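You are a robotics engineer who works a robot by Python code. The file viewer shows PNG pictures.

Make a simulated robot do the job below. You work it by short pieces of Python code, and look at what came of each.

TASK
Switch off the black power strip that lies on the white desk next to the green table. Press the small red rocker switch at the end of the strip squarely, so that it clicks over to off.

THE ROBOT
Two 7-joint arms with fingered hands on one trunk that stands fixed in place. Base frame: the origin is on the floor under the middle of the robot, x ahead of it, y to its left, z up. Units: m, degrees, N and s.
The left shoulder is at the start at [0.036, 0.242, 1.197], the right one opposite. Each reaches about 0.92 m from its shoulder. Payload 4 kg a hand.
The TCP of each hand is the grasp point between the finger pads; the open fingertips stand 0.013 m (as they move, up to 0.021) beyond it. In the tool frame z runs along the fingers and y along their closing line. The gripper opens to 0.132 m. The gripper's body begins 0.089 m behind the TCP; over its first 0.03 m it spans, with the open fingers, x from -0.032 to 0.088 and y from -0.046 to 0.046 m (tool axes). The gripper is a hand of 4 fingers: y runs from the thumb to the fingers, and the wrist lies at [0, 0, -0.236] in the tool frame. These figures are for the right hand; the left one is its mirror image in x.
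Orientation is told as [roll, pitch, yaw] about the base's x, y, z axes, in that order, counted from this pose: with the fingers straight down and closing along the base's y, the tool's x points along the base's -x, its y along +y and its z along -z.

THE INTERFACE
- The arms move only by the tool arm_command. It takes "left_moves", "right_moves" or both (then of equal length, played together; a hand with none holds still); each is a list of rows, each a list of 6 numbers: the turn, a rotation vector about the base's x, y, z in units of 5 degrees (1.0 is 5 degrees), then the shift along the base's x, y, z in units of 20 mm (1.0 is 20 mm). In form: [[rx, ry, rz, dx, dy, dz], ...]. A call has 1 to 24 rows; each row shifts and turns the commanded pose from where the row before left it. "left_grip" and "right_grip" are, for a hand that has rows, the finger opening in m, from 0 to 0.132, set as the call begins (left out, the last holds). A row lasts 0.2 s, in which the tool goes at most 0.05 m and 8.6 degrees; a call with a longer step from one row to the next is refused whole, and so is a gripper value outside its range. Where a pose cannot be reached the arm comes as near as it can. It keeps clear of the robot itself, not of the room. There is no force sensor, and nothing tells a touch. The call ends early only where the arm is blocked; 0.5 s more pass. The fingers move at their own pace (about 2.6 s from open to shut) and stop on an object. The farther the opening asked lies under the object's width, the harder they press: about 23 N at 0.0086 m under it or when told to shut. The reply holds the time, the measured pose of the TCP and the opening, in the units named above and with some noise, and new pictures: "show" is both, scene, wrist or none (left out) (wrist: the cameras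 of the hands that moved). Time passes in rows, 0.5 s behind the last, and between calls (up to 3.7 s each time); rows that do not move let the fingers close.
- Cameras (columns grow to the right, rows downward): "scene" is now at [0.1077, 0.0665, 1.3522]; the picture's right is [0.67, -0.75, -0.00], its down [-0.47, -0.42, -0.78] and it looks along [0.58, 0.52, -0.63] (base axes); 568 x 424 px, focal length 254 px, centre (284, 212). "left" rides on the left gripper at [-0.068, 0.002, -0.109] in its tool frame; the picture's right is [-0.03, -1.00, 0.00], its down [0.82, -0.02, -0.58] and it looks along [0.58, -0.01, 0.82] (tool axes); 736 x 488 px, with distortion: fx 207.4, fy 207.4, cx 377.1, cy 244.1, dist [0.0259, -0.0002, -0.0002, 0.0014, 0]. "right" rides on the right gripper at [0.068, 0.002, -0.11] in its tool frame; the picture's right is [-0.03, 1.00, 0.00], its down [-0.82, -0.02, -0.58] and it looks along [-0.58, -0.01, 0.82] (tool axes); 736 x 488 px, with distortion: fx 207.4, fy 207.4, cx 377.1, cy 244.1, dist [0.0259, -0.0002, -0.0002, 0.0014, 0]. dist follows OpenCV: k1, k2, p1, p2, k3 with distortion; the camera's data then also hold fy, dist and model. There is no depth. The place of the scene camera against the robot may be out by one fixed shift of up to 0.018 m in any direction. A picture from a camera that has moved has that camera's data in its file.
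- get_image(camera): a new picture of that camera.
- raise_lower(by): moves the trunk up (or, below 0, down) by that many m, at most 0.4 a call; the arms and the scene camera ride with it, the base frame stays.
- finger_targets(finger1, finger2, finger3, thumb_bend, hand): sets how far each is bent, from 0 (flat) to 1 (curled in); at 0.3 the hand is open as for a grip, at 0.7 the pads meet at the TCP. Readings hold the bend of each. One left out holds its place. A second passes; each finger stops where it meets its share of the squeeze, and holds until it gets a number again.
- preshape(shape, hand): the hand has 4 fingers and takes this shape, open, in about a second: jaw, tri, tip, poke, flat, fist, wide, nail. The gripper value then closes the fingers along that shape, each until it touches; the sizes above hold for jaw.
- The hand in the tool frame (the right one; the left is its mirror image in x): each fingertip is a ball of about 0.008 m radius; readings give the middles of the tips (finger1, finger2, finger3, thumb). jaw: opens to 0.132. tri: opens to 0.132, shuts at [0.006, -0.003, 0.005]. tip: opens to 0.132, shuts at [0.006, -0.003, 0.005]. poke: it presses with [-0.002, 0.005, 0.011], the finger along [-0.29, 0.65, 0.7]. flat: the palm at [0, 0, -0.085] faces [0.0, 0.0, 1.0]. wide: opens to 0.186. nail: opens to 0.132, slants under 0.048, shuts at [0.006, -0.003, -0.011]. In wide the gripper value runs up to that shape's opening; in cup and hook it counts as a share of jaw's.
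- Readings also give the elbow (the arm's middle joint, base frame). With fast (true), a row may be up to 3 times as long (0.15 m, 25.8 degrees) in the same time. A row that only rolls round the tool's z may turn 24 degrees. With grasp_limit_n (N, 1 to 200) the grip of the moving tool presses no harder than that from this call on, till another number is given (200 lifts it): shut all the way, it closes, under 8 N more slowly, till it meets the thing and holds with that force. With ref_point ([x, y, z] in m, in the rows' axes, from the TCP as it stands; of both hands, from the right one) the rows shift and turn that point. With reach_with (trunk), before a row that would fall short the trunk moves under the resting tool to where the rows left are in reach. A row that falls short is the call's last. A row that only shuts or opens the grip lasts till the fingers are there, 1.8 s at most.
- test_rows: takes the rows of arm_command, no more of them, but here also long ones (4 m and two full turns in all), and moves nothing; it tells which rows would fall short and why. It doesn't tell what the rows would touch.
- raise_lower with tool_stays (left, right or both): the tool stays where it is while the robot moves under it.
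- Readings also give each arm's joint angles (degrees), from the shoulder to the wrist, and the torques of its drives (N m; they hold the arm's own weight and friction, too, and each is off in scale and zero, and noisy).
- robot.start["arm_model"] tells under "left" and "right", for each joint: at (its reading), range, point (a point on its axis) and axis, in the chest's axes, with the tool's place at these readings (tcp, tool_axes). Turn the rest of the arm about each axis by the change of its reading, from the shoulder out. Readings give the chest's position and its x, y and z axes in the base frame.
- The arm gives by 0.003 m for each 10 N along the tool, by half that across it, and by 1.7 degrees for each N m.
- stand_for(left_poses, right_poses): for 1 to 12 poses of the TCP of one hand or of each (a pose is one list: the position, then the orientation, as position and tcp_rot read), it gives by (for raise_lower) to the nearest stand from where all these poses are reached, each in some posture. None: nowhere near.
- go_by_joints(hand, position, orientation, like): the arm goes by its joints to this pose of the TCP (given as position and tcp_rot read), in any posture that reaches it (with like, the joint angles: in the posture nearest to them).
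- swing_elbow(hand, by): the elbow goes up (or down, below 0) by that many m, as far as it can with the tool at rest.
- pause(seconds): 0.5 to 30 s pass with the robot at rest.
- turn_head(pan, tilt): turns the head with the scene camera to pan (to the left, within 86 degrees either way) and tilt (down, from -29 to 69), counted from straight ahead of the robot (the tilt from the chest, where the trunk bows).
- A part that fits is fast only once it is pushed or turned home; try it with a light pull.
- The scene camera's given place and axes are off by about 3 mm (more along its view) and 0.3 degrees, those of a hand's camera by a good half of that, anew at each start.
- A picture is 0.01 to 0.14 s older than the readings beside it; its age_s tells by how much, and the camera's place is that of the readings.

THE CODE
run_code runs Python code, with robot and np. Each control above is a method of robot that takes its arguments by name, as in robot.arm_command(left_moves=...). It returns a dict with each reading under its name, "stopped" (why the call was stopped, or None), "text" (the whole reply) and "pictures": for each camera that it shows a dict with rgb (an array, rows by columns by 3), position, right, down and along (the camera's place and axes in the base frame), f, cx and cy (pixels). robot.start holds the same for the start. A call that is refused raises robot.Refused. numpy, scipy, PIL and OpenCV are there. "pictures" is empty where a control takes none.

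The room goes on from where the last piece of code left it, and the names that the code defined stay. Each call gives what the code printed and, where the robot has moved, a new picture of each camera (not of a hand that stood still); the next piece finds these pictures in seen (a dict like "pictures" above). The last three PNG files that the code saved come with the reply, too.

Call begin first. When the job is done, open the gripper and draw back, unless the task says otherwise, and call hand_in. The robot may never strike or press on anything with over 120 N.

Request:
begin()

```text
The code runs in /workdir/runs/start0.
t: 0.0
left_position: [0.368, 0.4594, 1.1057]
left_tcp_rot: [0.0, -0.1, 0.0]
left_grip_width: 0.1319
left_shape: jaw
left_bend: [0.3, 0.3, 0.3, 0.3]
left_fingertips: [[-0.0181, 0.0737, 0.0059], [0.0182, 0.0737, 0.0051], [0.0179, -0.0747, 0.0055], [-0.0178, -0.0742, 0.0053]]
left_joint angles: [78.8, 83.2, -48.5, 113.9, -80.0, 115.2, -57.7]
left_joint torques: [9.26, 4.05, 6.95, -0.34, 0.01, -0.05, -0.02]
left_elbow: [0.1037, 0.5906, 1.2034]
right_position: [0.5378, 0.0774, 1.0945]
right_tcp_rot: [-0.1, 0.0, 0.0]
right_grip_width: 0.1318
right_shape: jaw
right_bend: [0.3, 0.3, 0.3, 0.3]
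right_fingertips: [[0.0172, 0.0739, 0.0047], [-0.0177, 0.0745, 0.0043], [-0.0181, -0.0737, 0.0046], [0.0183, -0.0733, 0.0042]]
right_joint angles: [91.7, -5.5, -60.8, 63.9, 74.4, -115.2, -24.6]
right_joint torques: [20.93, -1.81, 5.75, 1.34, 0.06, -0.23, 0.17]
right_elbow: [0.3864, -0.1805, 1.2005]
trunk travel left (down, up): [-0.424, 0.332]
chest position: [0.0163, 0.0003, 1.1963]
chest axes: [[0.9981, -0.0002, -0.0617], [0.0002, 1.0, -0.0001], [0.0617, 0.0001, 0.9981]]
head pan, tilt: [41.8, 38.9]
at 0 s; pictures: scene, right, left
```

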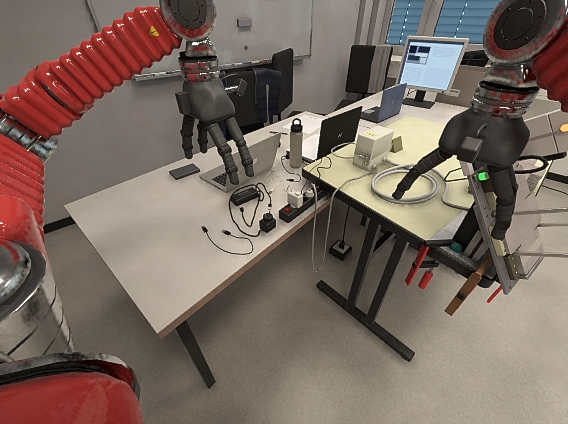

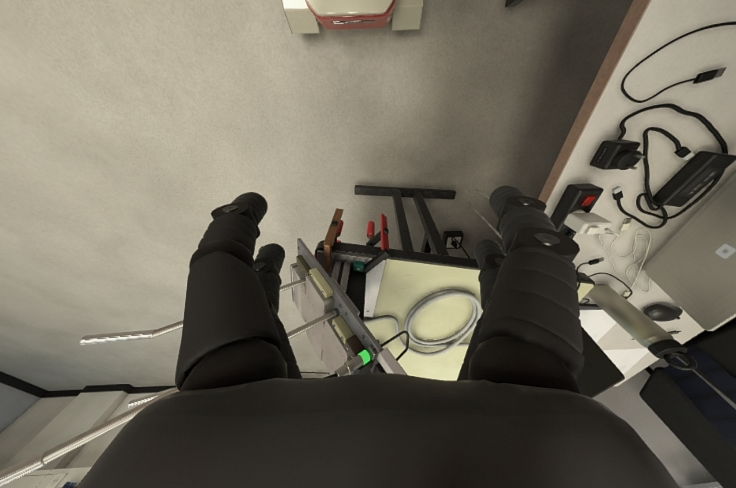

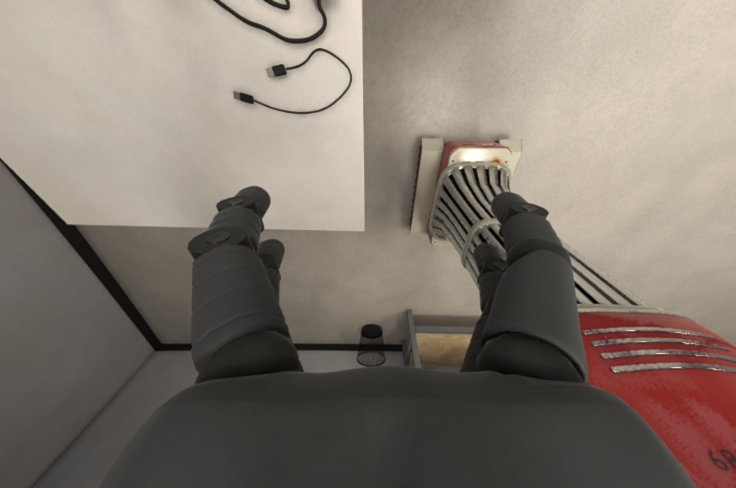

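```python
from PIL import Image
import cv2
print(robot.start.keys())
P=robot.start['pictures']
for k,v in P.items():
    print(k,{a:b for a,b in v.items() if a!='rgb'})
def crop(pic,x0,y0,x1,y1,s,name):
    im=Image.fromarray(np.asarray(pic['rgb']).astype(np.uint8)).crop((x0,y0,x1,y1)).resize(((x1-x0)*s,(y1-y0)*s),Image.BICUBIC)
    im.save(name)
crop(P['scene'],220,140,360,260,7,'a.png')
crop(P['right'],530,120,700,290,6,'b.png')
print(robot.start['arm_model'])
```

```text
dict_keys(['stopped', 'text', 't', 'left_position', 'left_tcp_rot', 'left_grip_width', 'left_shape', 'left_bend', 'left_fingertips', 'left_joint angles', 'left_joint torques', 'left_elbow', 'right_position', 'right_tcp_rot', 'right_grip_width', 'right_shape', 'right_bend', 'right_fingertips', 'right_joint angles', 'right_joint torques', 'right_elbow', 'trunk travel left (down, up)', 'chest position', 'chest axes', 'head pan, tilt', 'pictures', 'arm_model'])
scene {'position': array([0.1077, 0.0665, 1.3522]), 'right': array([ 6.659e-01, -7.460e-01, -5.000e-04]), 'down': array([-0.4692, -0.4183, -0.7777]), 'along': array([ 0.58  ,  0.5181, -0.6286]), 'f': 253.6, 'cx': 284.0, 'cy': 212.0, 'age_s': 0.029}
right {'position': array([0.4688, 0.0783, 1.2023]), 'right': array([0.0256, 0.9997, 0.0014]), 'down': array([ 0.8155, -0.0218,  0.5784]), 'along': array([ 0.5782, -0.0136, -0.8157]), 'f': 207.4, 'cx': 377.1, 'cy': 244.1, 'fy': 207.4, 'dist': array([ 0.0259, -0.0002, -0.0002,  0.0014,  0.    ]), 'model': 'radial', 'age_s': 0.032}
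left {'position': array([0.4385, 0.4619, 1.2159]), 'right': array([ 0.0251, -0.9997,  0.001 ]), 'down': array([-0.8163, -0.0199,  0.5772]), 'along': array([-0.577 , -0.0153, -0.8166]), 'f': 207.4, 'cx': 377.1, 'cy': 244.1, 'fy': 207.4, 'dist': array([ 0.0259, -0.0002, -0.0002,  0.0014,  0.    ]), 'model': 'radial', 'age_s': 0.04}
{'left': {'at': [78.83, 83.19, -48.47, 113.92, -80.04, 115.25, -57.66], 'range': [[-66.0, 170.0], [-23.0, 147.0], [-147.0, 147.0], [2.0, 144.0], [-164.0, 164.0], [-115.0, 115.0], [-172.0, 172.0]], 'point': [[0.0189, 0.1703, 0.0015], [0.0189, 0.2423, 0.0015], [0.0313, 0.3476, -0.0009], [0.0865, 0.5907, 0.0091], [0.1774, 0.567, 0.0642], [0.3409, 0.4596, 0.1691], [0.3443, 0.4596, 0.1142]], 'axis': [[0.0, -1.0, -0.0001], [0.1929, -0.0001, 0.9812], [-0.1163, -0.993, 0.0228], [0.5016, -0.0785, -0.8615], [-0.7364, 0.4838, -0.4729], [0.5338, 0.8449, 0.0331], [-0.0617, -0.0001, 0.9981]], 'slides': [False, False, False, False, False, False, False], 'tcp': [0.3555, 0.4597, -0.0668], 'tool_axes': [[-0.9981, -0.0001, -0.0617], [-0.0001, 1.0, 0.0001], [0.0617, 0.0001, -0.9981]]}, 'right': {'at': [91.69, -5.5, -60.85, 63.86, 74.37, -115.2, -24.63], 'range': [[-66.0, 170.0], [-23.0, 147.0], [-147.0, 147.0], [2.0, 144.0], [-164.0, 164.0], [-115.0, 115.0], [-172.0, 172.0]], 'point': [[0.0189, -0.1705, 0.0014], [0.0189, -0.2425, 0.0014], [0.1245, -0.2323, 0.0046], [0.3677, -0.1818, 0.0271], [0.4331, -0.105, 0.0681], [0.5108, 0.0776, 0.1676], [0.5142, 0.0776, 0.1127]], 'axis': [[0.0, -1.0, -0.0001], [0.0303, 0.0001, -0.9995], [0.9949, 0.0958, 0.0302], [0.0202, -0.485, 0.8743], [0.3499, 0.8226, 0.4482], [0.9074, -0.4166, 0.0562], [0.0618, 0.0, -0.9981]], 'slides': [False, False, False, False, False, False, False], 'tcp': [0.5254, 0.0776, -0.0683], 'tool_axes': [[-0.9981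, -0.0001, -0.0618], [-0.0001, 1.0, 0.0], [0.0618, 0.0, -0.9981]]}}
at 0 s; pictures: a.png, b.png
```

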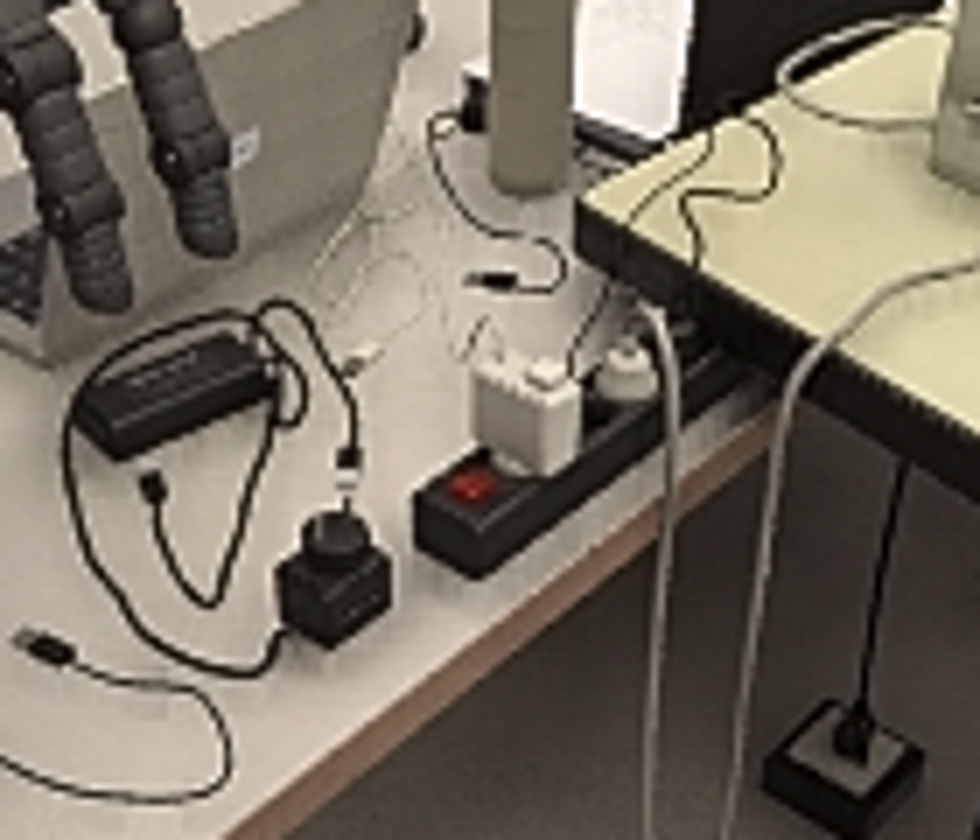

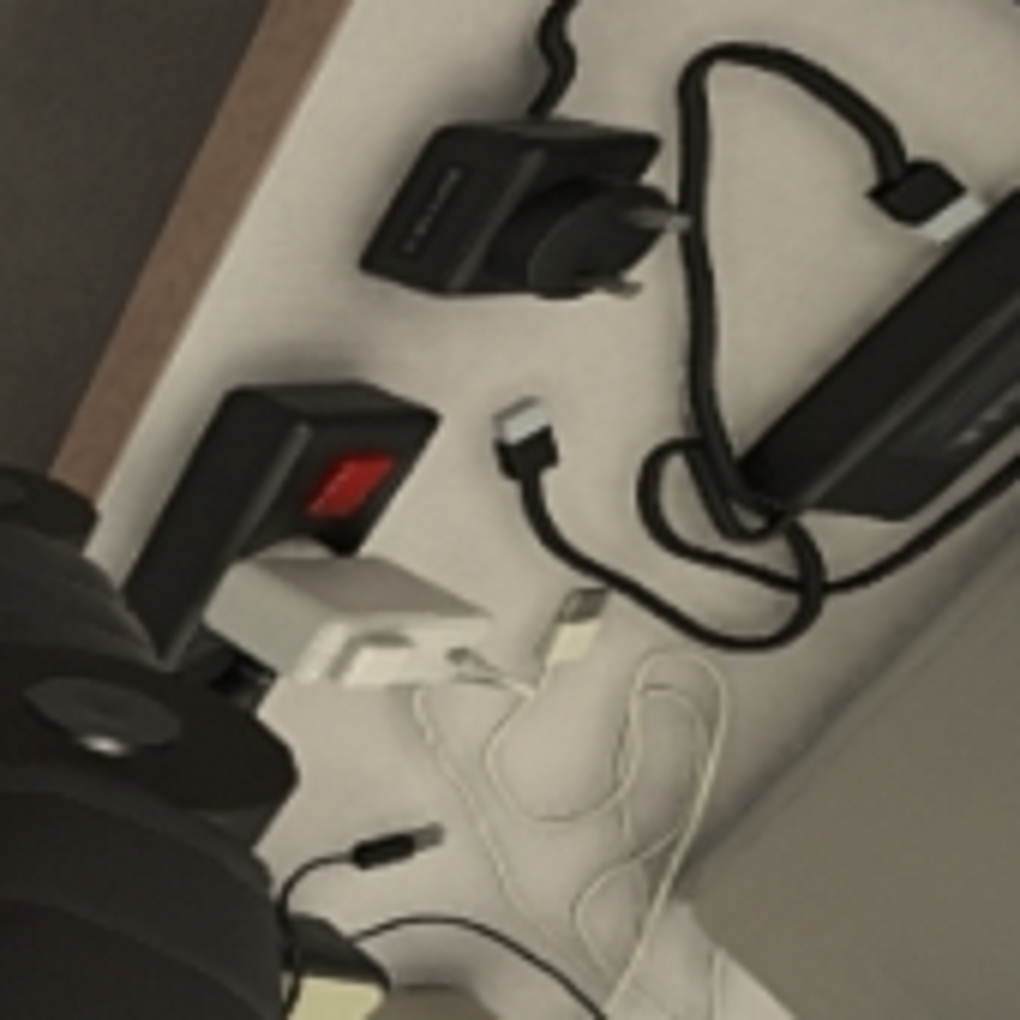

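```python
def ray(pic,u,v):
    f=pic['f'];fy=pic.get('fy',f)
    if 'dist' in pic and pic['dist'] is not None:
        K=np.array([[f,0,pic['cx']],[0,fy,pic['cy']],[0,0,1.]])
        x,y=cv2.undistortPointsIter(np.array([[[u,v]]],float),K,np.array(pic['dist'],float),None,None,(3,100,1e-9))[0,0]
    else:
        x,y=(u-pic['cx'])/f,(v-pic['cy'])/fy
    d=x*np.array(pic['right'])+y*np.array(pic['down'])+np.array(pic['along'])
    return np.array(pic['position']),d/np.linalg.norm(d)
def tri(obs):
    A=np.zeros((3,3));b=np.zeros(3);rs=[ray(*o) for o in obs]
    for p,d in rs:
        M=np.eye(3)-np.outer(d,d);A+=M;b+=M@p
    X=np.linalg.solve(A,b)
    return X,[round(float(np.linalg.norm(np.cross(X-p,d))),4) for p,d in rs]
def onz(pic,u,v,z):
    p,d=ray(pic,u,v);return p+d*(z-p[2])/d[2]
def proj(pic,X):
    X=np.atleast_2d(X)-np.array(pic['position'])
    c=np.stack([X@np.array(pic['right']),X@np.array(pic['down']),X@np.array(pic['along'])],1)
    f=pic['f'];K=np.array([[f,0,pic['cx']],[0,pic.get('fy',f),pic['cy']],[0,0,1.]])
    D=np.array(pic.get('dist',np.zeros(5)),float)
    return cv2.projectPoints(c,np.zeros(3),np.zeros(3),K,D)[0][:,0]
np.set_printoptions(precision=4,suppress=True)
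S=lambda a,b:(P['scene'],220+a/7-.5,140+b/7-.5)
Rr=lambda a,b:(P['right'],530+a/6-.5,120+b/6-.5)
print('switch',tri([S(472,487),Rr(350,486)]))
print('strip near bottom corner',tri([S(478,580),Rr(232,390)]))
print('strip top right',tri([S(478,535),Rr(303,425)]))
print('strip top left',tri([S(415,493),Rr(438,415)]))
print('charger top',tri([S(545,410),Rr(310,650)]))
print('charger top left',tri([S(472,372),Rr(490,622)]))
print('adapter bottom',tri([S(330,648),Rr(440,128)]))
print('adapter top',tri([S(337,530),Rr(600,240)]))
```

```text
switch (array([0.6878, 0.5678, 0.7413]), [0.0047, 0.0047])
strip near bottom corner (array([0.6616, 0.539 , 0.7054]), [0.0061, 0.0061])
strip top right (array([0.6644, 0.5428, 0.7354]), [0.0046, 0.0046])
strip top left (array([0.6607, 0.5849, 0.7421]), [0.0063, 0.0063])
charger top (array([0.7481, 0.5668, 0.763 ]), [0.0035, 0.0035])
charger top left (array([0.7243, 0.6009, 0.7851]), [0.0039, 0.0039])
adapter bottom (array([0.568 , 0.56  , 0.7072]), [0.0061, 0.0061])
adapter top (array([0.5939, 0.5781, 0.7616]), [0.0057, 0.0057])
at 0 s; pictures: none, as the robot has not moved
```

```python
r=robot.preshape(shape='poke',hand='left')
print(r['text'])
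from scipy.spatial.transform import Rotation as Rot
R0=np.diag([-1.,1,-1])
def Rof(rpy): return Rot.from_euler('xyz',rpy,degrees=True).as_matrix()@R0
def rpyof(R): return Rot.from_matrix(R@R0.T).as_euler('xyz',degrees=True)
for rpy in ([0,0,0],[0,-20,0],[0,-30,25],[0,0,180],[0,20,180],[0,30,205],[-20,0,115],[-30,0,115],[-45,0,115],[30,0,-65]):
    R=Rof(rpy)
    try:
        a=robot.stand_for(left_poses=[[0.688,0.568,0.745]+list(rpy),[0.688,0.568,0.85]+list(rpy)])
        print(rpy,'z',R[:,2],'finger',R@np.array([.29,.65,.7]),a['text'])
    except Exception as e: print(rpy,e)
```

```text
t: 1.6
left_position: [0.3677, 0.4602, 1.105]
left_tcp_rot: [0.0, 0.0, 0.0]
left_grip_width: 0.0
left_shape: poke
left_bend: [0.8, 0.8, 0.8, 0.31]
left_fingertips: [[-0.0187, 0.0097, -0.0301], [0.018, 0.0105, -0.031], [0.0184, -0.0096, -0.0315], [-0.0008, 0.0008, 0.006]]
left_joint angles: [78.7, 83.3, -48.5, 114.0, -80.0, 115.1, -57.7]
left_joint torques: [9.31, 3.47, 6.98, -0.34, 0.03, -0.09, -0.04]
left_elbow: [0.1031, 0.5919, 1.2014]
right_position: [0.5377, 0.077, 1.0938]
right_tcp_rot: [-0.1, 0.1, 0.0]
right_grip_width: 0.1318
right_shape: jaw
right_bend: [0.3, 0.3, 0.3, 0.3]
right_fingertips: [[0.0172, 0.0739, 0.0047], [-0.0177, 0.0745, 0.0043], [-0.0181, -0.0737, 0.0046], [0.0183, -0.0733, 0.0042]]
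right_joint angles: [91.6, -5.5, -60.9, 64.0, 74.4, -115.2, -24.5]
right_joint torques: [20.84, -1.6, 5.19, 0.11, 0.0, -0.25, 0.21]
right_elbow: [0.3843, -0.1828, 1.1996]
trunk travel left (down, up): [-0.424, 0.332]
chest position: [0.0163, 0.0003, 1.1963]
chest axes: [[0.9981, -0.0002, -0.0617], [0.0002, 1.0, -0.0001], [0.0617, 0.0001, 0.9981]]
head pan, tilt: [41.8, 38.9]
[0, 0, 0] z [ 0.  0. -1.] finger [-0.29  0.65 -0.7 ] by: None
[0, -20, 0] z [ 0.342   0.     -0.9397] finger [-0.0331  0.65   -0.757 ] by: -0.3
[0, -30, 25] z [ 0.4532  0.2113 -0.866 ] finger [-0.1851  0.6309 -0.7512] by: -0.3
[0, 0, 180] z [ 0.  0. -1.] finger [ 0.29 -0.65 -0.7 ] by: None
[0, 20, 180] z [ 0.342  -0.     -0.9397] finger [ 0.5119 -0.65   -0.5586] by: -0.3
[0, 30, 205] z [ 0.4532  0.2113 -0.866 ] finger [ 0.8195 -0.335  -0.4612] by: -0.3
[-20, 0, 115] z [ 0.31    0.1445 -0.9397] finger [-0.214  -0.4198 -0.8801] by: -0.3
[-30, 0, 115] z [ 0.4532  0.2113 -0.866 ] finger [-0.0704 -0.3528 -0.9312] by: -0.3
[-45, 0, 115] z [ 0.6409  0.2988 -0.7071] finger [ 0.1546 -0.2479 -0.9546] by: -0.2
[30, 0, -65] z [ 0.4532  0.2113 -0.866 ] finger [ 0.7048  0.6486 -0.2812] by: -0.3
at 2 s; pictures: scene, left
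```

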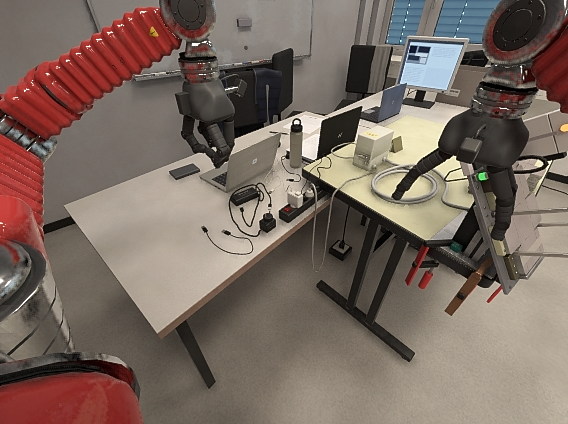

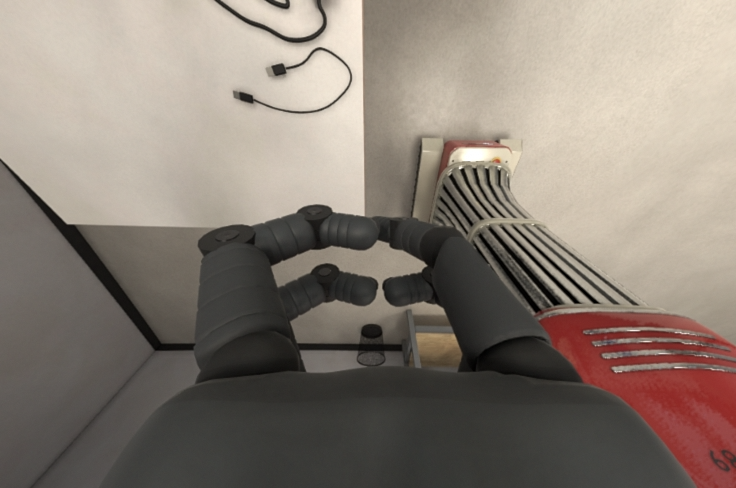

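```python
sc=P['scene'];rc=P['right']
print('led',tri([(sc,482,176),(rc,364,357)]))
print('green corner',tri([(sc,302.5,168),(rc,593,285)]))
print('green near corner',tri([(sc,425,242),(rc,385,259)]))
print('clamp',tri([(sc,448,313),(rc,339,209)]))
print('bottle top',tri([(sc,297,125),(rc,678,358)]))
for n,(u,v) in dict(deskc=(160,334),deskfar=(65,206),edge=(330,203)).items(): print(n,onz(sc,u,v,0.70))
crop(sc,400,100,568,330,5,'a.png')
crop(seen['scene'],160,60,290,190,7,'b.png')
```

```text
led (array([0.6417, 0.0637, 1.1158]), [0.001, 0.001])
green corner (array([0.9443, 0.698 , 0.7666]), [0.0035, 0.0035])
green near corner (array([0.8069, 0.0995, 0.7902]), [0.0091, 0.0091])
clamp (array([ 0.7371, -0.0373,  0.6369]), [0.0041, 0.0041])
bottle top (array([1.0345, 0.8116, 0.9209]), [0.0012, 0.0012])
deskc [0.1264 0.51   0.7   ]
deskfar [0.1249 1.3203 0.7   ]
edge [0.8861 0.4979 0.7   ]
at 2 s; pictures: a.png, b.png
```

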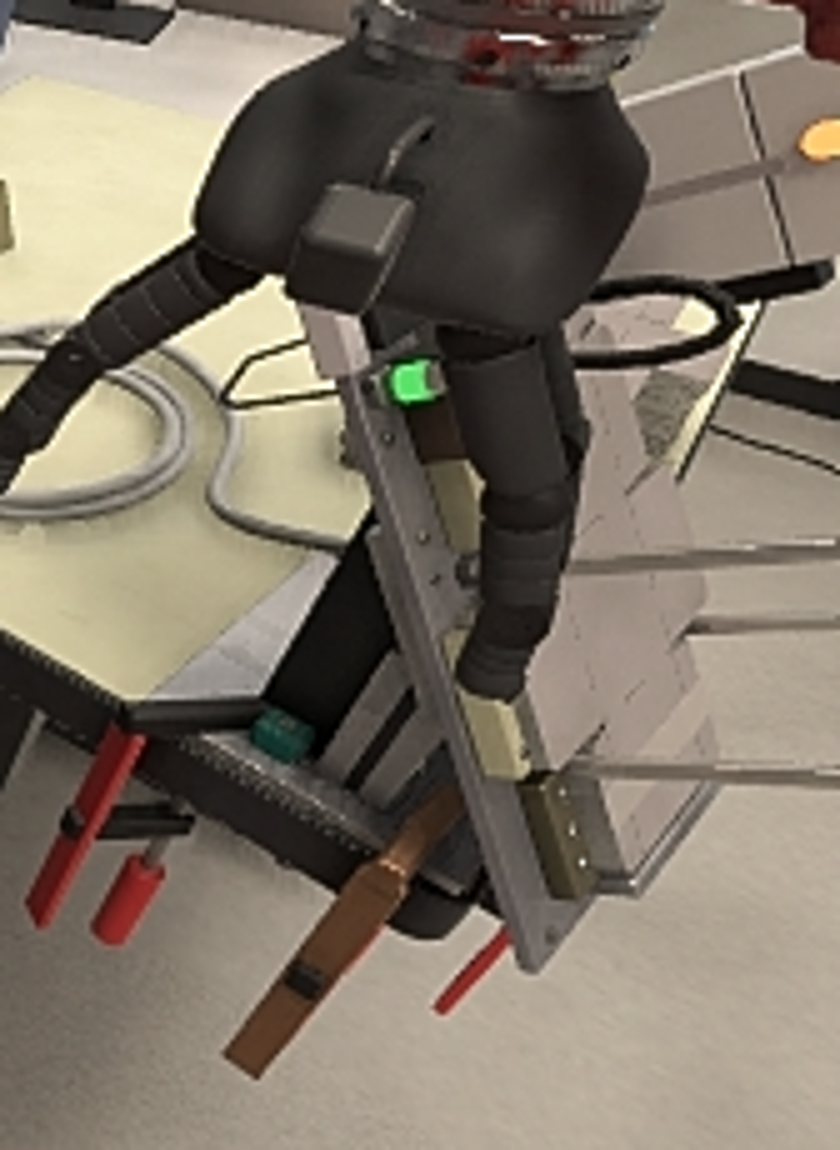

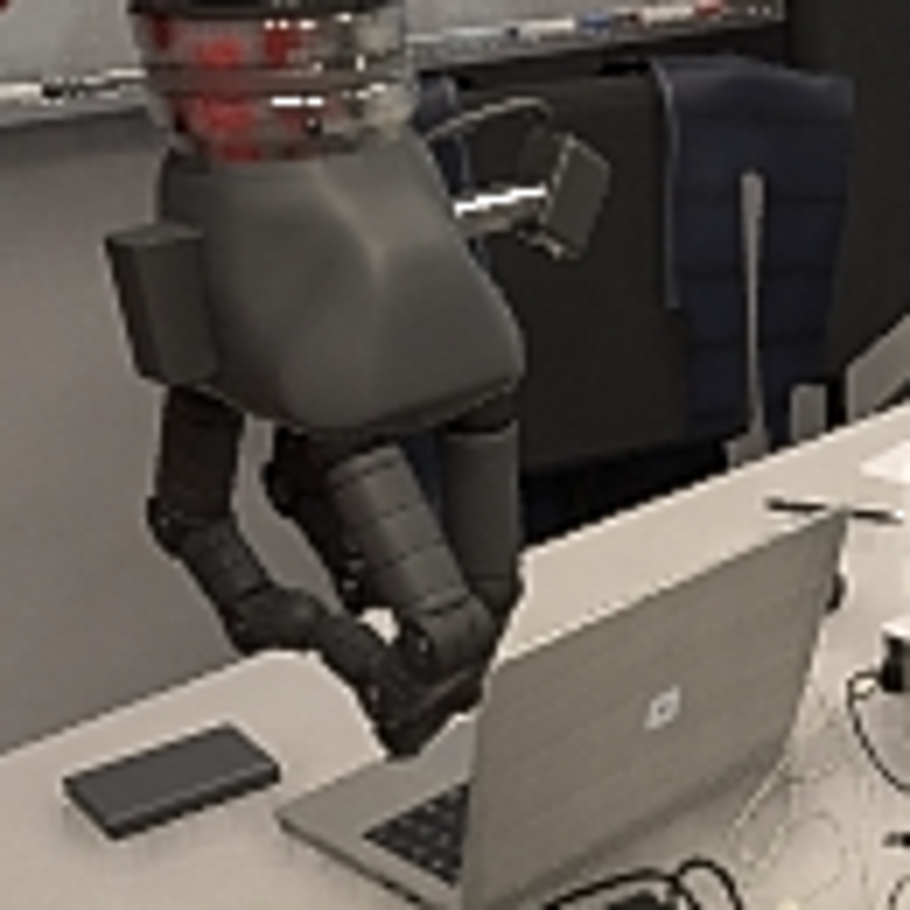

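```python
last=r
def rows_to(hand,pos,R=None,step=0.03,astep=6.0,cur=None):
    cur=cur or last
    p0=np.array(cur[hand+'_position']);Ra=Rof(cur[hand+'_tcp_rot'])
    rv=np.zeros(3) if R is None else Rot.from_matrix(R@Ra.T).as_rotvec(degrees=True)
    dp=np.array(pos)-p0
    n=int(max(1,np.ceil(np.linalg.norm(dp)/step),np.ceil(np.linalg.norm(rv)/astep)))
    return [list(map(float,np.r_[rv/n/5,dp/n/0.02]))]*n
def brief(r,h='left'):
    print('stopped',r['stopped'],'t',r['t'],h,r[h+'_position'],r[h+'_tcp_rot'],'q',r[h+'_joint angles'],'elbow',r[h+'_elbow'],'chest',r['chest position'])
rows=rows_to('right',[0.36,0.0,1.11])
print(robot.test_rows(right_moves=rows+rows_to('right',[0.34,-0.25,1.11],cur={'right_position':[0.36,0,1.11],'right_tcp_rot':[0,0,0]}))['text'])
print(robot.test_rows(right_moves=rows_to('right',[0.36,-0.22,1.11]))['text'])
```

```text
every row is in reach
right fingertips at the last pose, as now bent (base frame): [[0.321, -0.176, 1.107], [0.357, -0.176, 1.107], [0.357, -0.324, 1.107], [0.321, -0.324, 1.107]]
every row is in reach
right fingertips at the last pose, as now bent (base frame): [[0.341, -0.145, 1.106], [0.377, -0.145, 1.106], [0.377, -0.293, 1.106], [0.341, -0.293, 1.106]]
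at 2 s; pictures: scene
```

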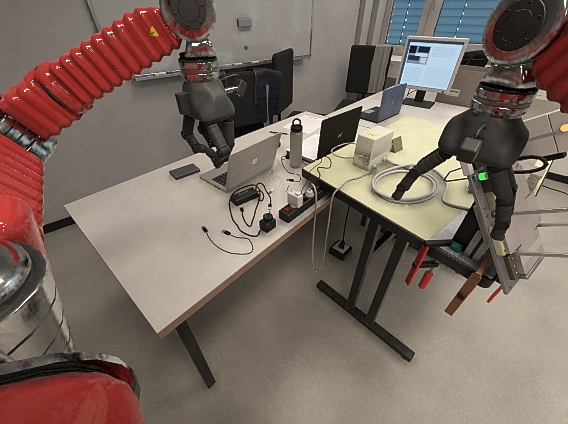

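```python
last=robot.arm_command(right_moves=rows_to('right',[0.38,0.0,1.11]));brief(last,'right')
last=robot.arm_command(right_moves=rows_to('right',[0.32,-0.25,1.11]));brief(last,'right')
r=robot.turn_head(pan=-5,tilt=35)
Image.fromarray(r['pictures']['scene']['rgb']).save('a.png')
last=robot.turn_head(pan=42,tilt=39)
```

```text
stopped None t 4.1 right [0.3762, 0.0004, 1.1115] [-0.1, 0.0, 0.0] q [107.5, 17.8, -79.6, 109.2, 107.7, -99.1, 4.0] elbow [0.3703, -0.3225, 1.2869] chest [0.0166, 0.0005, 1.1997]
stopped None t 6.4 right [0.322, -0.2503, 1.1105] [-0.1, 0.1, 0.0] q [105.8, 63.0, -72.8, 134.1, 114.5, -105.7, -14.5] elbow [0.2156, -0.544, 1.2509] chest [0.0164, 0.0016, 1.1989]
at 10 s; pictures: scene, right, a.png
```

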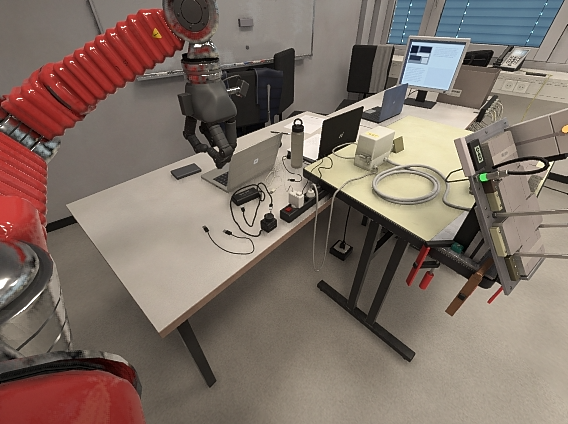

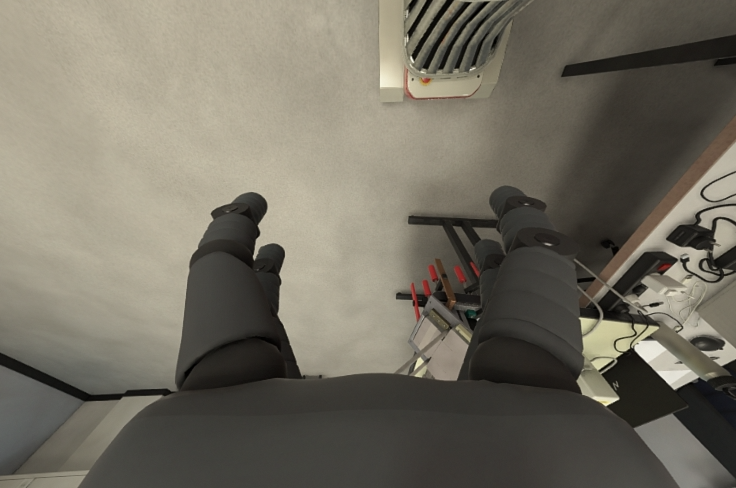

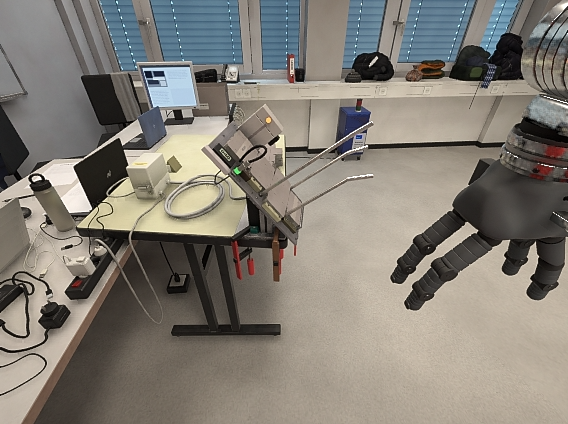

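```python
last=robot.raise_lower(by=-0.15);brief(last);brief(last,'right');print(last['chest axes'],last['trunk travel left (down, up)'])
for rpy in ([0,-25,0],[-20,-25,0],[-30,-25,0],[-20,-25,20],[-30,-20,30],[-30,-15,45]):
    R=Rof(rpy)
    a=robot.stand_for(left_poses=[[0.688,0.568,0.745]+list(rpy),[0.688,0.568,0.85]+list(rpy)])
    print(rpy,'z',R[:,2],'finger',R@np.array([.29,.65,.7]),a['text'])
```

```text
stopped None t 11.8 left [0.3685, 0.46, 0.9563] [0.0, -0.1, 0.0] q [69.8, 88.0, -32.2, 118.8, -77.0, 114.3, -56.9] elbow [0.1033, 0.5947, 1.0515] chest [0.0477, 0.0007, 1.0473]
stopped None t 11.8 right [0.3216, -0.2497, 0.9618] [-0.1, 0.0, 0.0] q [95.2, 59.6, -49.3, 138.8, 117.2, -115.1, -5.5] elbow [0.2681, -0.5342, 1.0503] chest [0.0477, 0.0007, 1.0473]
[[0.9837, 0.0, -0.1795], [-0.0001, 1.0, -0.0001], [0.1795, 0.0001, 0.9837]] [-0.274, 0.482]
[0, -25, 0] z [ 0.4226  0.     -0.9063] finger [ 0.033  0.65  -0.757] by: -0.2
[-20, -25, 0] z [ 0.3971 -0.342  -0.8517] finger [ 0.1091  0.3714 -0.9202] by: None
[-30, -25, 0] z [ 0.366  -0.5    -0.7849] finger [ 0.1307  0.2129 -0.9665] by: None
[-20, -25, 20] z [ 0.4902 -0.1856 -0.8517] finger [-0.0245  0.3863 -0.9202] by: -0.2
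[-30, -20, 30] z [ 0.5065 -0.2849 -0.8138] finger [-0.0666  0.2074 -0.9742] by: -0.2
[-30, -15, 45] z [ 0.512  -0.1951 -0.8365] finger [-0.1782  0.1229 -0.9745] by: -0.2
at 12 s; pictures: scene, right, left
```

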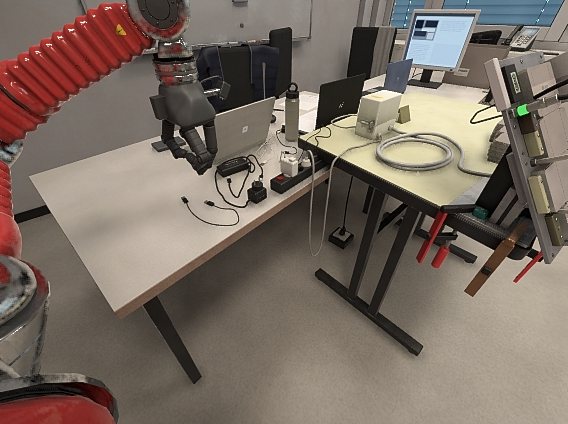

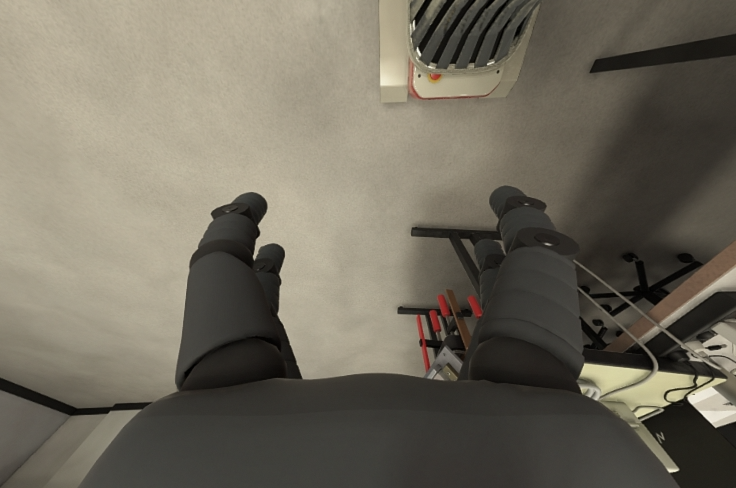

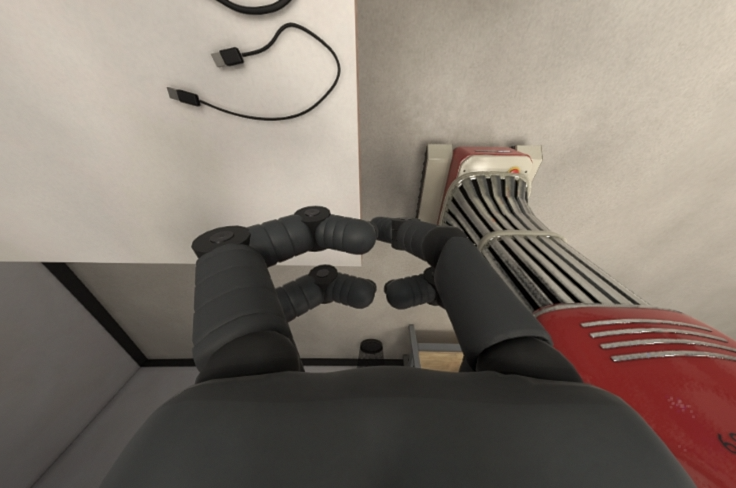

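```python
sc2=seen['scene']
Rg=Rof([-15,-30,20])
rows=rows_to('left',[0.58,0.52,0.95],Rg)
t=robot.test_rows(left_moves=rows);print(t['text'])
if 'every row is in reach' in t['text']:
    last=robot.arm_command(left_moves=rows);brief(last)
```

```text
every row is in reach
left fingertips at the last pose, as now bent (base frame): [[0.573, 0.538, 0.985], [0.544, 0.527, 0.967], [0.548, 0.507, 0.972], [0.582, 0.519, 0.946]]
stopped None t 14.5 left [0.5786, 0.5191, 0.9531] [-15.0, -30.0, 20.0] q [65.2, 77.4, -30.0, 97.3, -98.2, 82.8, -59.7] elbow [0.1561, 0.5854, 1.0112] chest [0.0485, -0.0001, 1.0452]
at 15 s; pictures: scene, left
```

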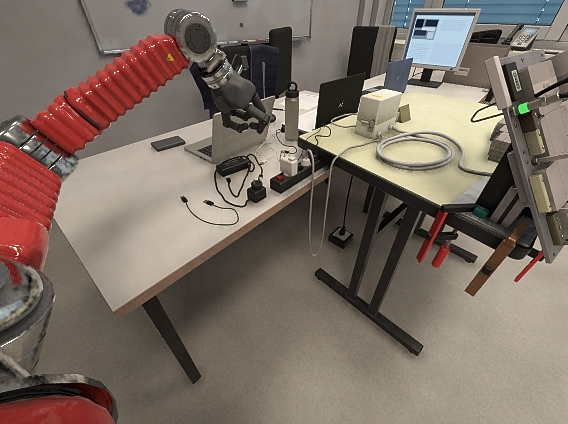

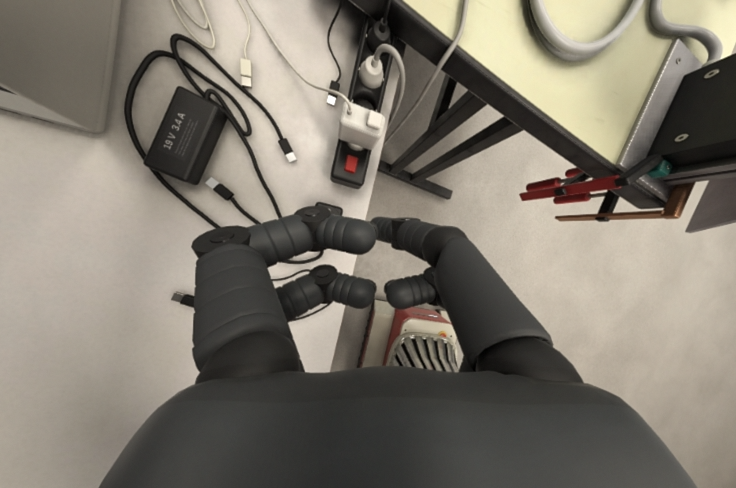

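```python
L1=seen['left']
last=robot.raise_lower(by=-0.10,tool_stays='left');brief(last);brief(last,'right');print(last['chest axes'],last['trunk travel left (down, up)'])
for rpy in ([-15,-30,20],[-25,-25,20],[-30,-25,15]):
    print(rpy,robot.test_rows(left_moves=rows_to('left',[0.688,0.568,0.74],Rof(rpy)))['text'])
crop(L1,310,80,410,200,8,'a.png')
```

```text
stopped None t 16.6 left [0.579, 0.519, 0.9532] [-15.0, -30.0, 20.0] q [85.5, 72.2, -23.9, 94.8, -99.3, 102.1, -59.6] elbow [0.2173, 0.5734, 0.9222] chest [0.0803, 0.0005, 0.9467]
stopped None t 16.6 right [0.3232, -0.2504, 0.8597] [-0.1, 0.0, 0.0] q [102.1, 60.1, -45.0, 143.2, 122.7, -115.1, -0.5] elbow [0.2922, -0.5366, 0.9443] chest [0.0803, 0.0005, 0.9467]
[[0.9533, 0.0, -0.3022], [0.0, 1.0, -0.0001], [0.3022, 0.0001, 0.9533]] [-0.174, 0.582]
[-15, -30, 20] every row is in reach
left fingertips at the last pose, as now bent (base frame): [[0.683, 0.587, 0.774], [0.653, 0.576, 0.756], [0.658, 0.555, 0.761], [0.691, 0.568, 0.735]]
[-25, -25, 20] every row is in reach
left fingertips at the last pose, as now bent (base frame): [[0.685, 0.593, 0.77], [0.654, 0.581, 0.755], [0.658, 0.561, 0.763], [0.691, 0.567, 0.735]]
[-30, -25, 15] every row is in reach
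left fingertips at the last pose, as now bent (base frame): [[0.688, 0.595, 0.768], [0.656, 0.587, 0.753], [0.657, 0.567, 0.763], [0.691, 0.566, 0.735]]
at 17 s; pictures: scene, right, a.png
```

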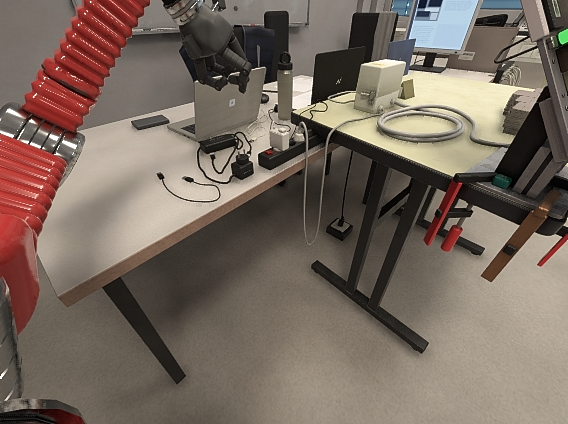

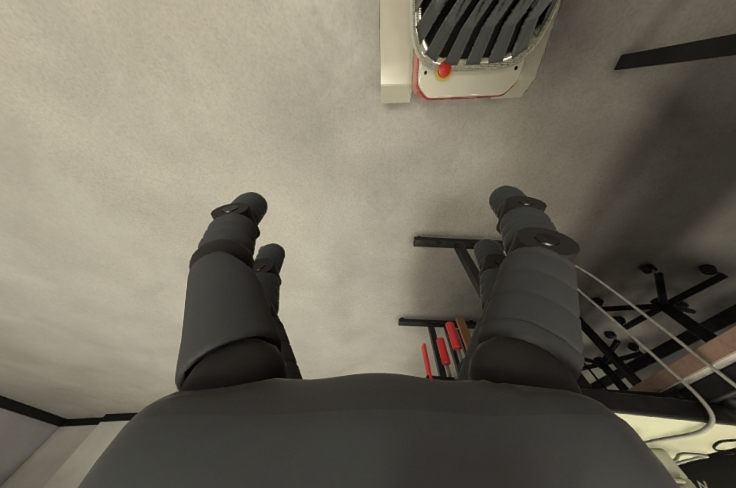

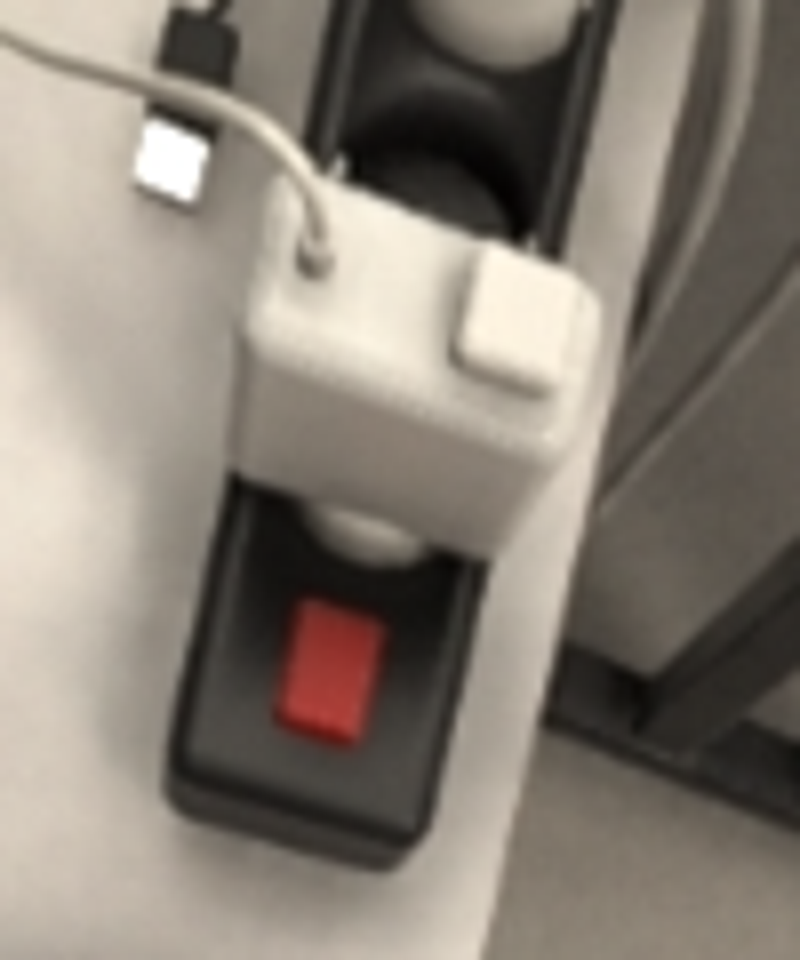

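```python
def go(pos,rpy=None,step=0.025,astep=5,show=None):
    global last
    rows=rows_to('left',pos,None if rpy is None else Rof(rpy),step,astep)
    t=robot.test_rows(left_moves=rows)
    if 'every row is in reach' not in t['text']:
        print(t['text']);raise RuntimeError('reach')
    last=robot.arm_command(left_moves=rows);brief(last)
def snap(cam='left',n=4):
    ps=[]
    for i in range(n):
        g=robot.get_image(camera=cam);ps.append(g['pictures'][cam])
    o=dict(ps[-1]);o['rgb']=np.mean([p['rgb'].astype(float) for p in ps],0)
    o['position']=np.mean([p['position'] for p in ps],0)
    for k in('right','down','along'):o[k]=np.mean([p[k] for p in ps],0)
    return o
def zoom(pic,X,h,s,name,gam=1.0):
    u,v=proj(pic,X)[0];x0,y0=int(u-h),int(v-h)
    q=dict(pic);q['rgb']=255*(np.asarray(pic['rgb'])/255.)**gam
    crop(q,x0,y0,x0+2*h,y0+2*h,s,name);print(name,'origin',x0,y0,'scale',s)
    return lambda a,b:(pic,x0+(a+.5)/s-.5,y0+(b+.5)/s-.5)
SW=np.array([0.688,0.568,0.741])
go([0.63,0.56,0.84],[-10,-30,10])
robot.pause(seconds=0.5)
L2=snap()
z2=zoom(L2,SW,45,10,'a.png',0.8)
```

```text
stopped None t 18.3 left [0.6293, 0.5603, 0.8406] [-9.9, -29.9, 9.8] q [73.5, 71.6, -27.2, 85.5, -101.6, 87.3, -77.6] elbow [0.2179, 0.5753, 0.8946] chest [0.0799, 0.0004, 0.9468]
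a.png origin 315 130 scale 10
at 19 s; pictures: scene, left, a.png
```

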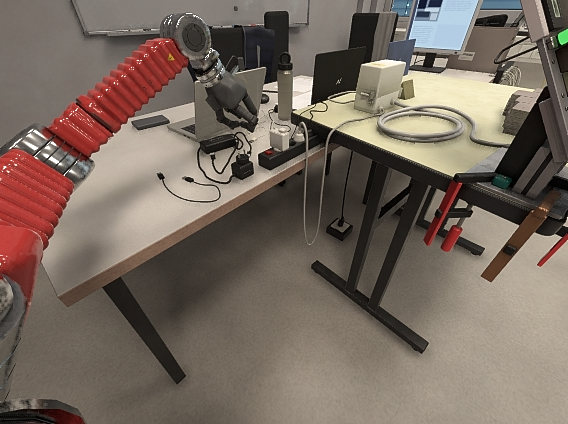

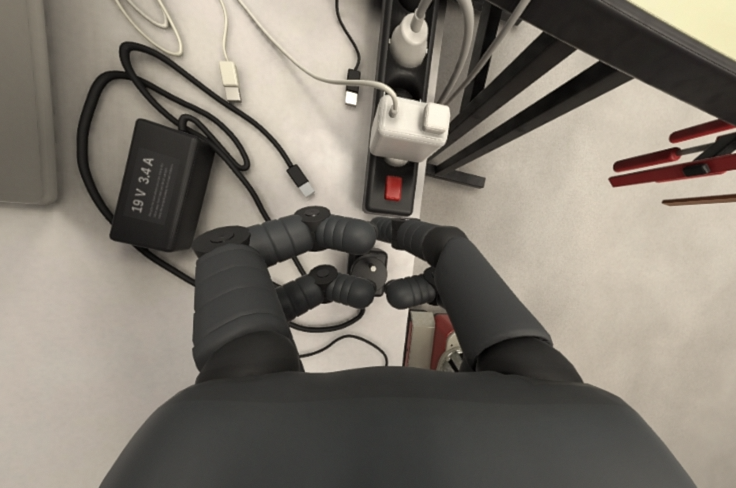

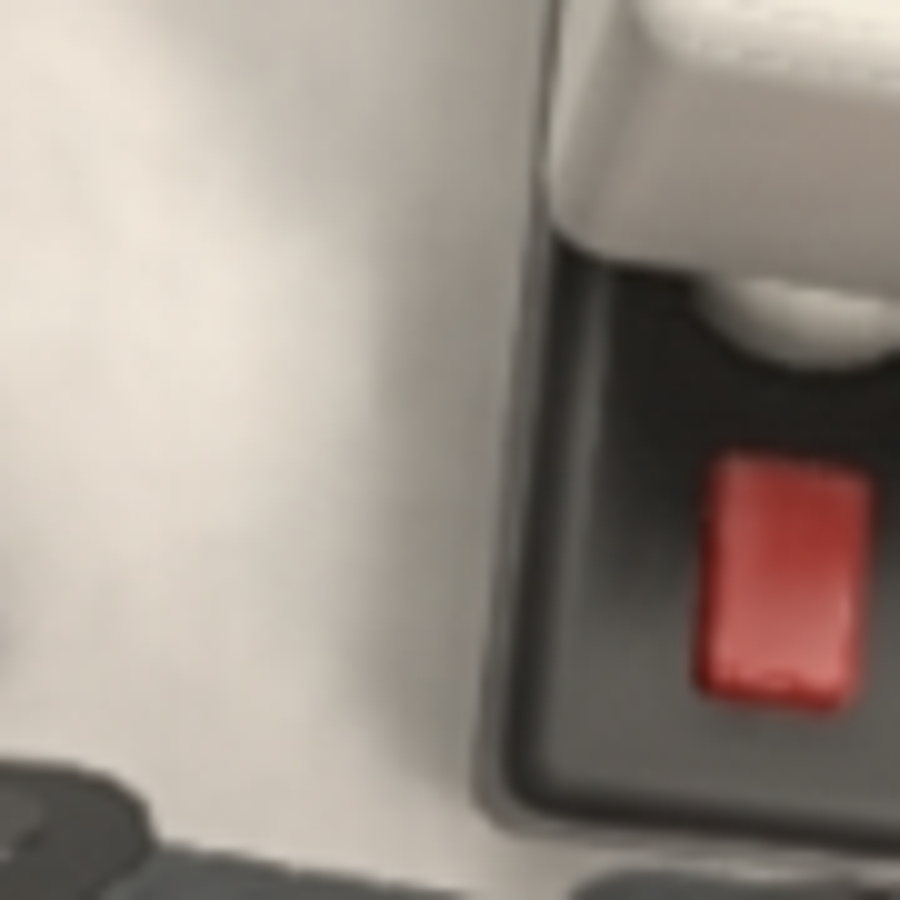

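```python
o1=(L1,310+331/8-.5,80+670/8-.5);o2=z2(785,580);o0=Rr(350,486)
print(tri([o1,o2]));print(tri([o0,o2]));print(tri([o0,o1]));print(tri([o0,o1,o2]));print(tri([S(472,487),o2]))
for k in ('position','right','down','along'):print(k,L1[k],L2[k],seen['left'][k])
print(proj(L1,SW),o1[1:],proj(L2,SW),o2[1:])
```

```text
(array([0.6764, 0.5355, 0.7619]), [0.0006, 0.0006])
(array([0.6746, 0.5366, 0.7648]), [0.0007, 0.0007])
(array([0.6745, 0.5355, 0.766 ]), [0.0011, 0.0011])
(array([0.6749, 0.5361, 0.7653]), [0.0012, 0.0011, 0.0006])
(array([0.6673, 0.5431, 0.7753]), [0.007, 0.007])
position [0.5772 0.5494 1.0784] [0.6335 0.581  0.967 ] [0.6335 0.581  0.967 ]
right [ 0.2313 -0.9434  0.2377] [ 0.1072 -0.981   0.1614] [ 0.1072 -0.981   0.1614]
down [-0.9726 -0.2181  0.0806] [-0.9916 -0.0937  0.089 ] [-0.9916 -0.0937  0.089 ]
along [-0.0242 -0.2499 -0.9679] [-0.0722 -0.1696 -0.9829] [-0.0722 -0.1696 -0.9829]
[[330.0463 153.2558]] (350.875, 163.25) [[360.2588 175.2612]] (393.05, 187.55)
at 19 s; pictures: none, as the robot has not moved
```

```python
SW=np.array([0.675,0.536,0.765])
go([0.63,0.47,0.86],[20,-25,10])
go([0.63,0.455,0.80],[55,-20,10])
robot.pause(seconds=0.5)
L3=snap()
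print(L3['position'])
z3=zoom(L3,SW,45,10,'a.png',0.7)
```

```text
stopped None t 20.6 left [0.6302, 0.471, 0.8604] [20.0, -25.1, 10.1] q [93.9, 57.9, -51.3, 99.3, -128.0, 112.8, -52.5] elbow [0.3049, 0.5297, 0.9119] chest [0.0798, 0.0005, 0.9471]
stopped None t 22.7 left [0.6311, 0.4545, 0.7994] [55.1, -20.1, 9.9] q [122.3, 42.7, -113.0, 91.5, -123.6, 115.2, -29.2] elbow [0.3731, 0.4615, 0.9963] chest [0.0817, 0.0006, 0.9427]
[0.6887 0.3747 0.8839]
a.png origin 334 91 scale 10
at 23 s; pictures: scene, left, a.png
```

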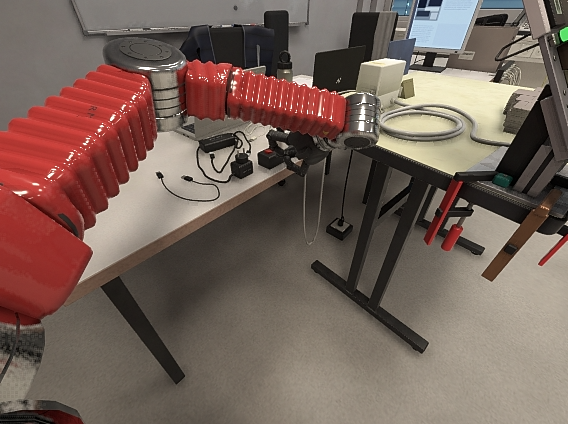

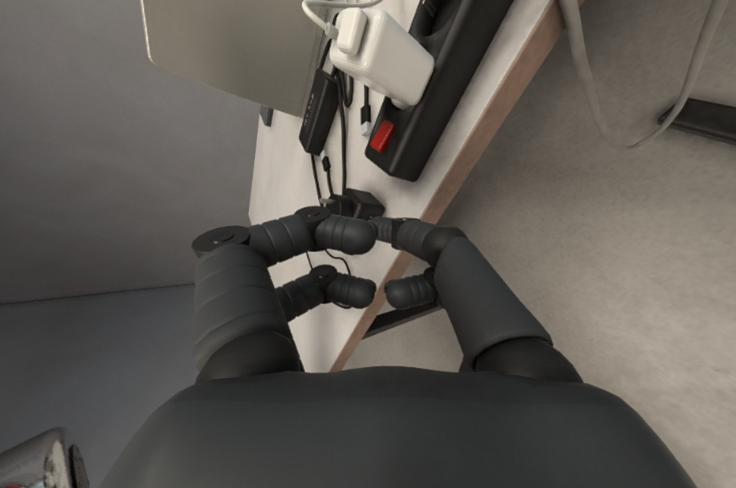

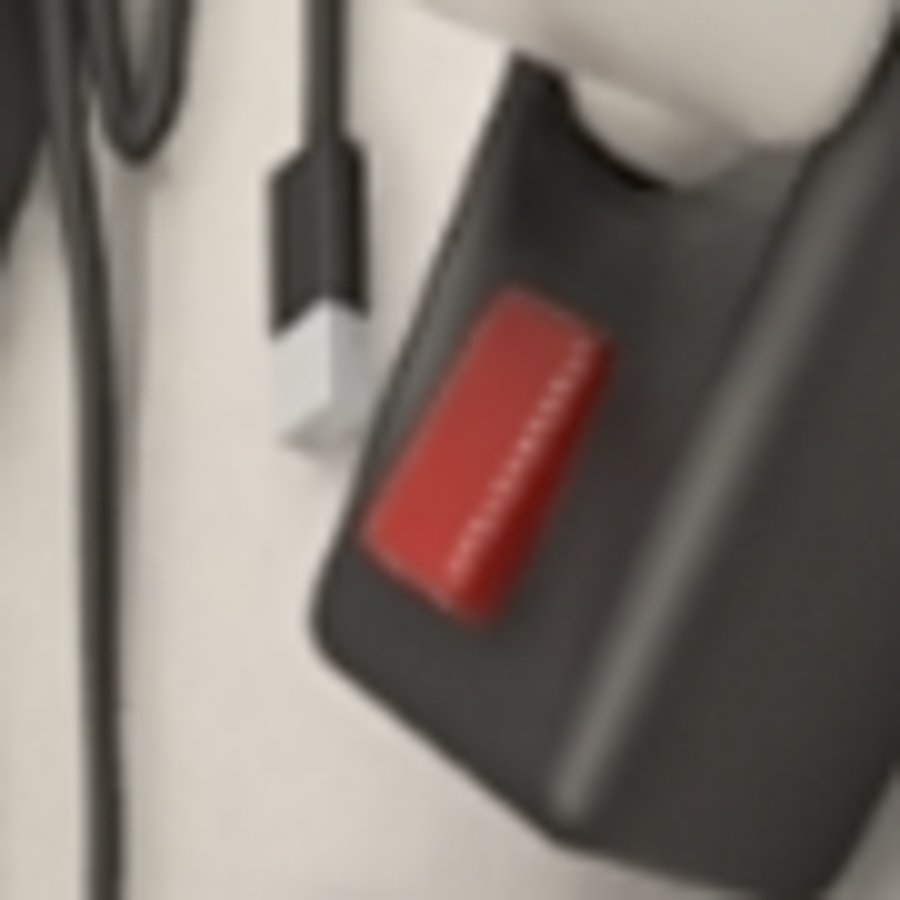

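```python
for n,a,b in [('far+y',(718,452),(508,283)),('far-y',(872,468),(598,332)),('near+y',(705,685),(360,538)),('near-y',(852,702),(452,598))]:
    print(n,tri([z2(*a),z3(*b)]))
def hit_y(o,y):
    p,d=ray(*o);return p+d*(y-p[1])/d[1]
print('bottom near',hit_y(z3(492,632),0.529),'bottom far',hit_y(z3(614,343),0.529))
crop(L2,330,80,470,310,4,'a.png');crop(L3,300,0,460,240,4,'b.png')
```

```text
far+y (array([0.6876, 0.5438, 0.7611]), [0.0003, 0.0003])
far-y (array([0.6878, 0.5284, 0.7624]), [0.0, 0.0])
near+y (array([0.6646, 0.5436, 0.7663]), [0.0006, 0.0006])
near-y (array([0.6649, 0.5287, 0.7658]), [0.0005, 0.0005])
bottom near [0.6639 0.529  0.7602] bottom far [0.6876 0.529  0.76  ]
at 23 s; pictures: a.png, b.png
```

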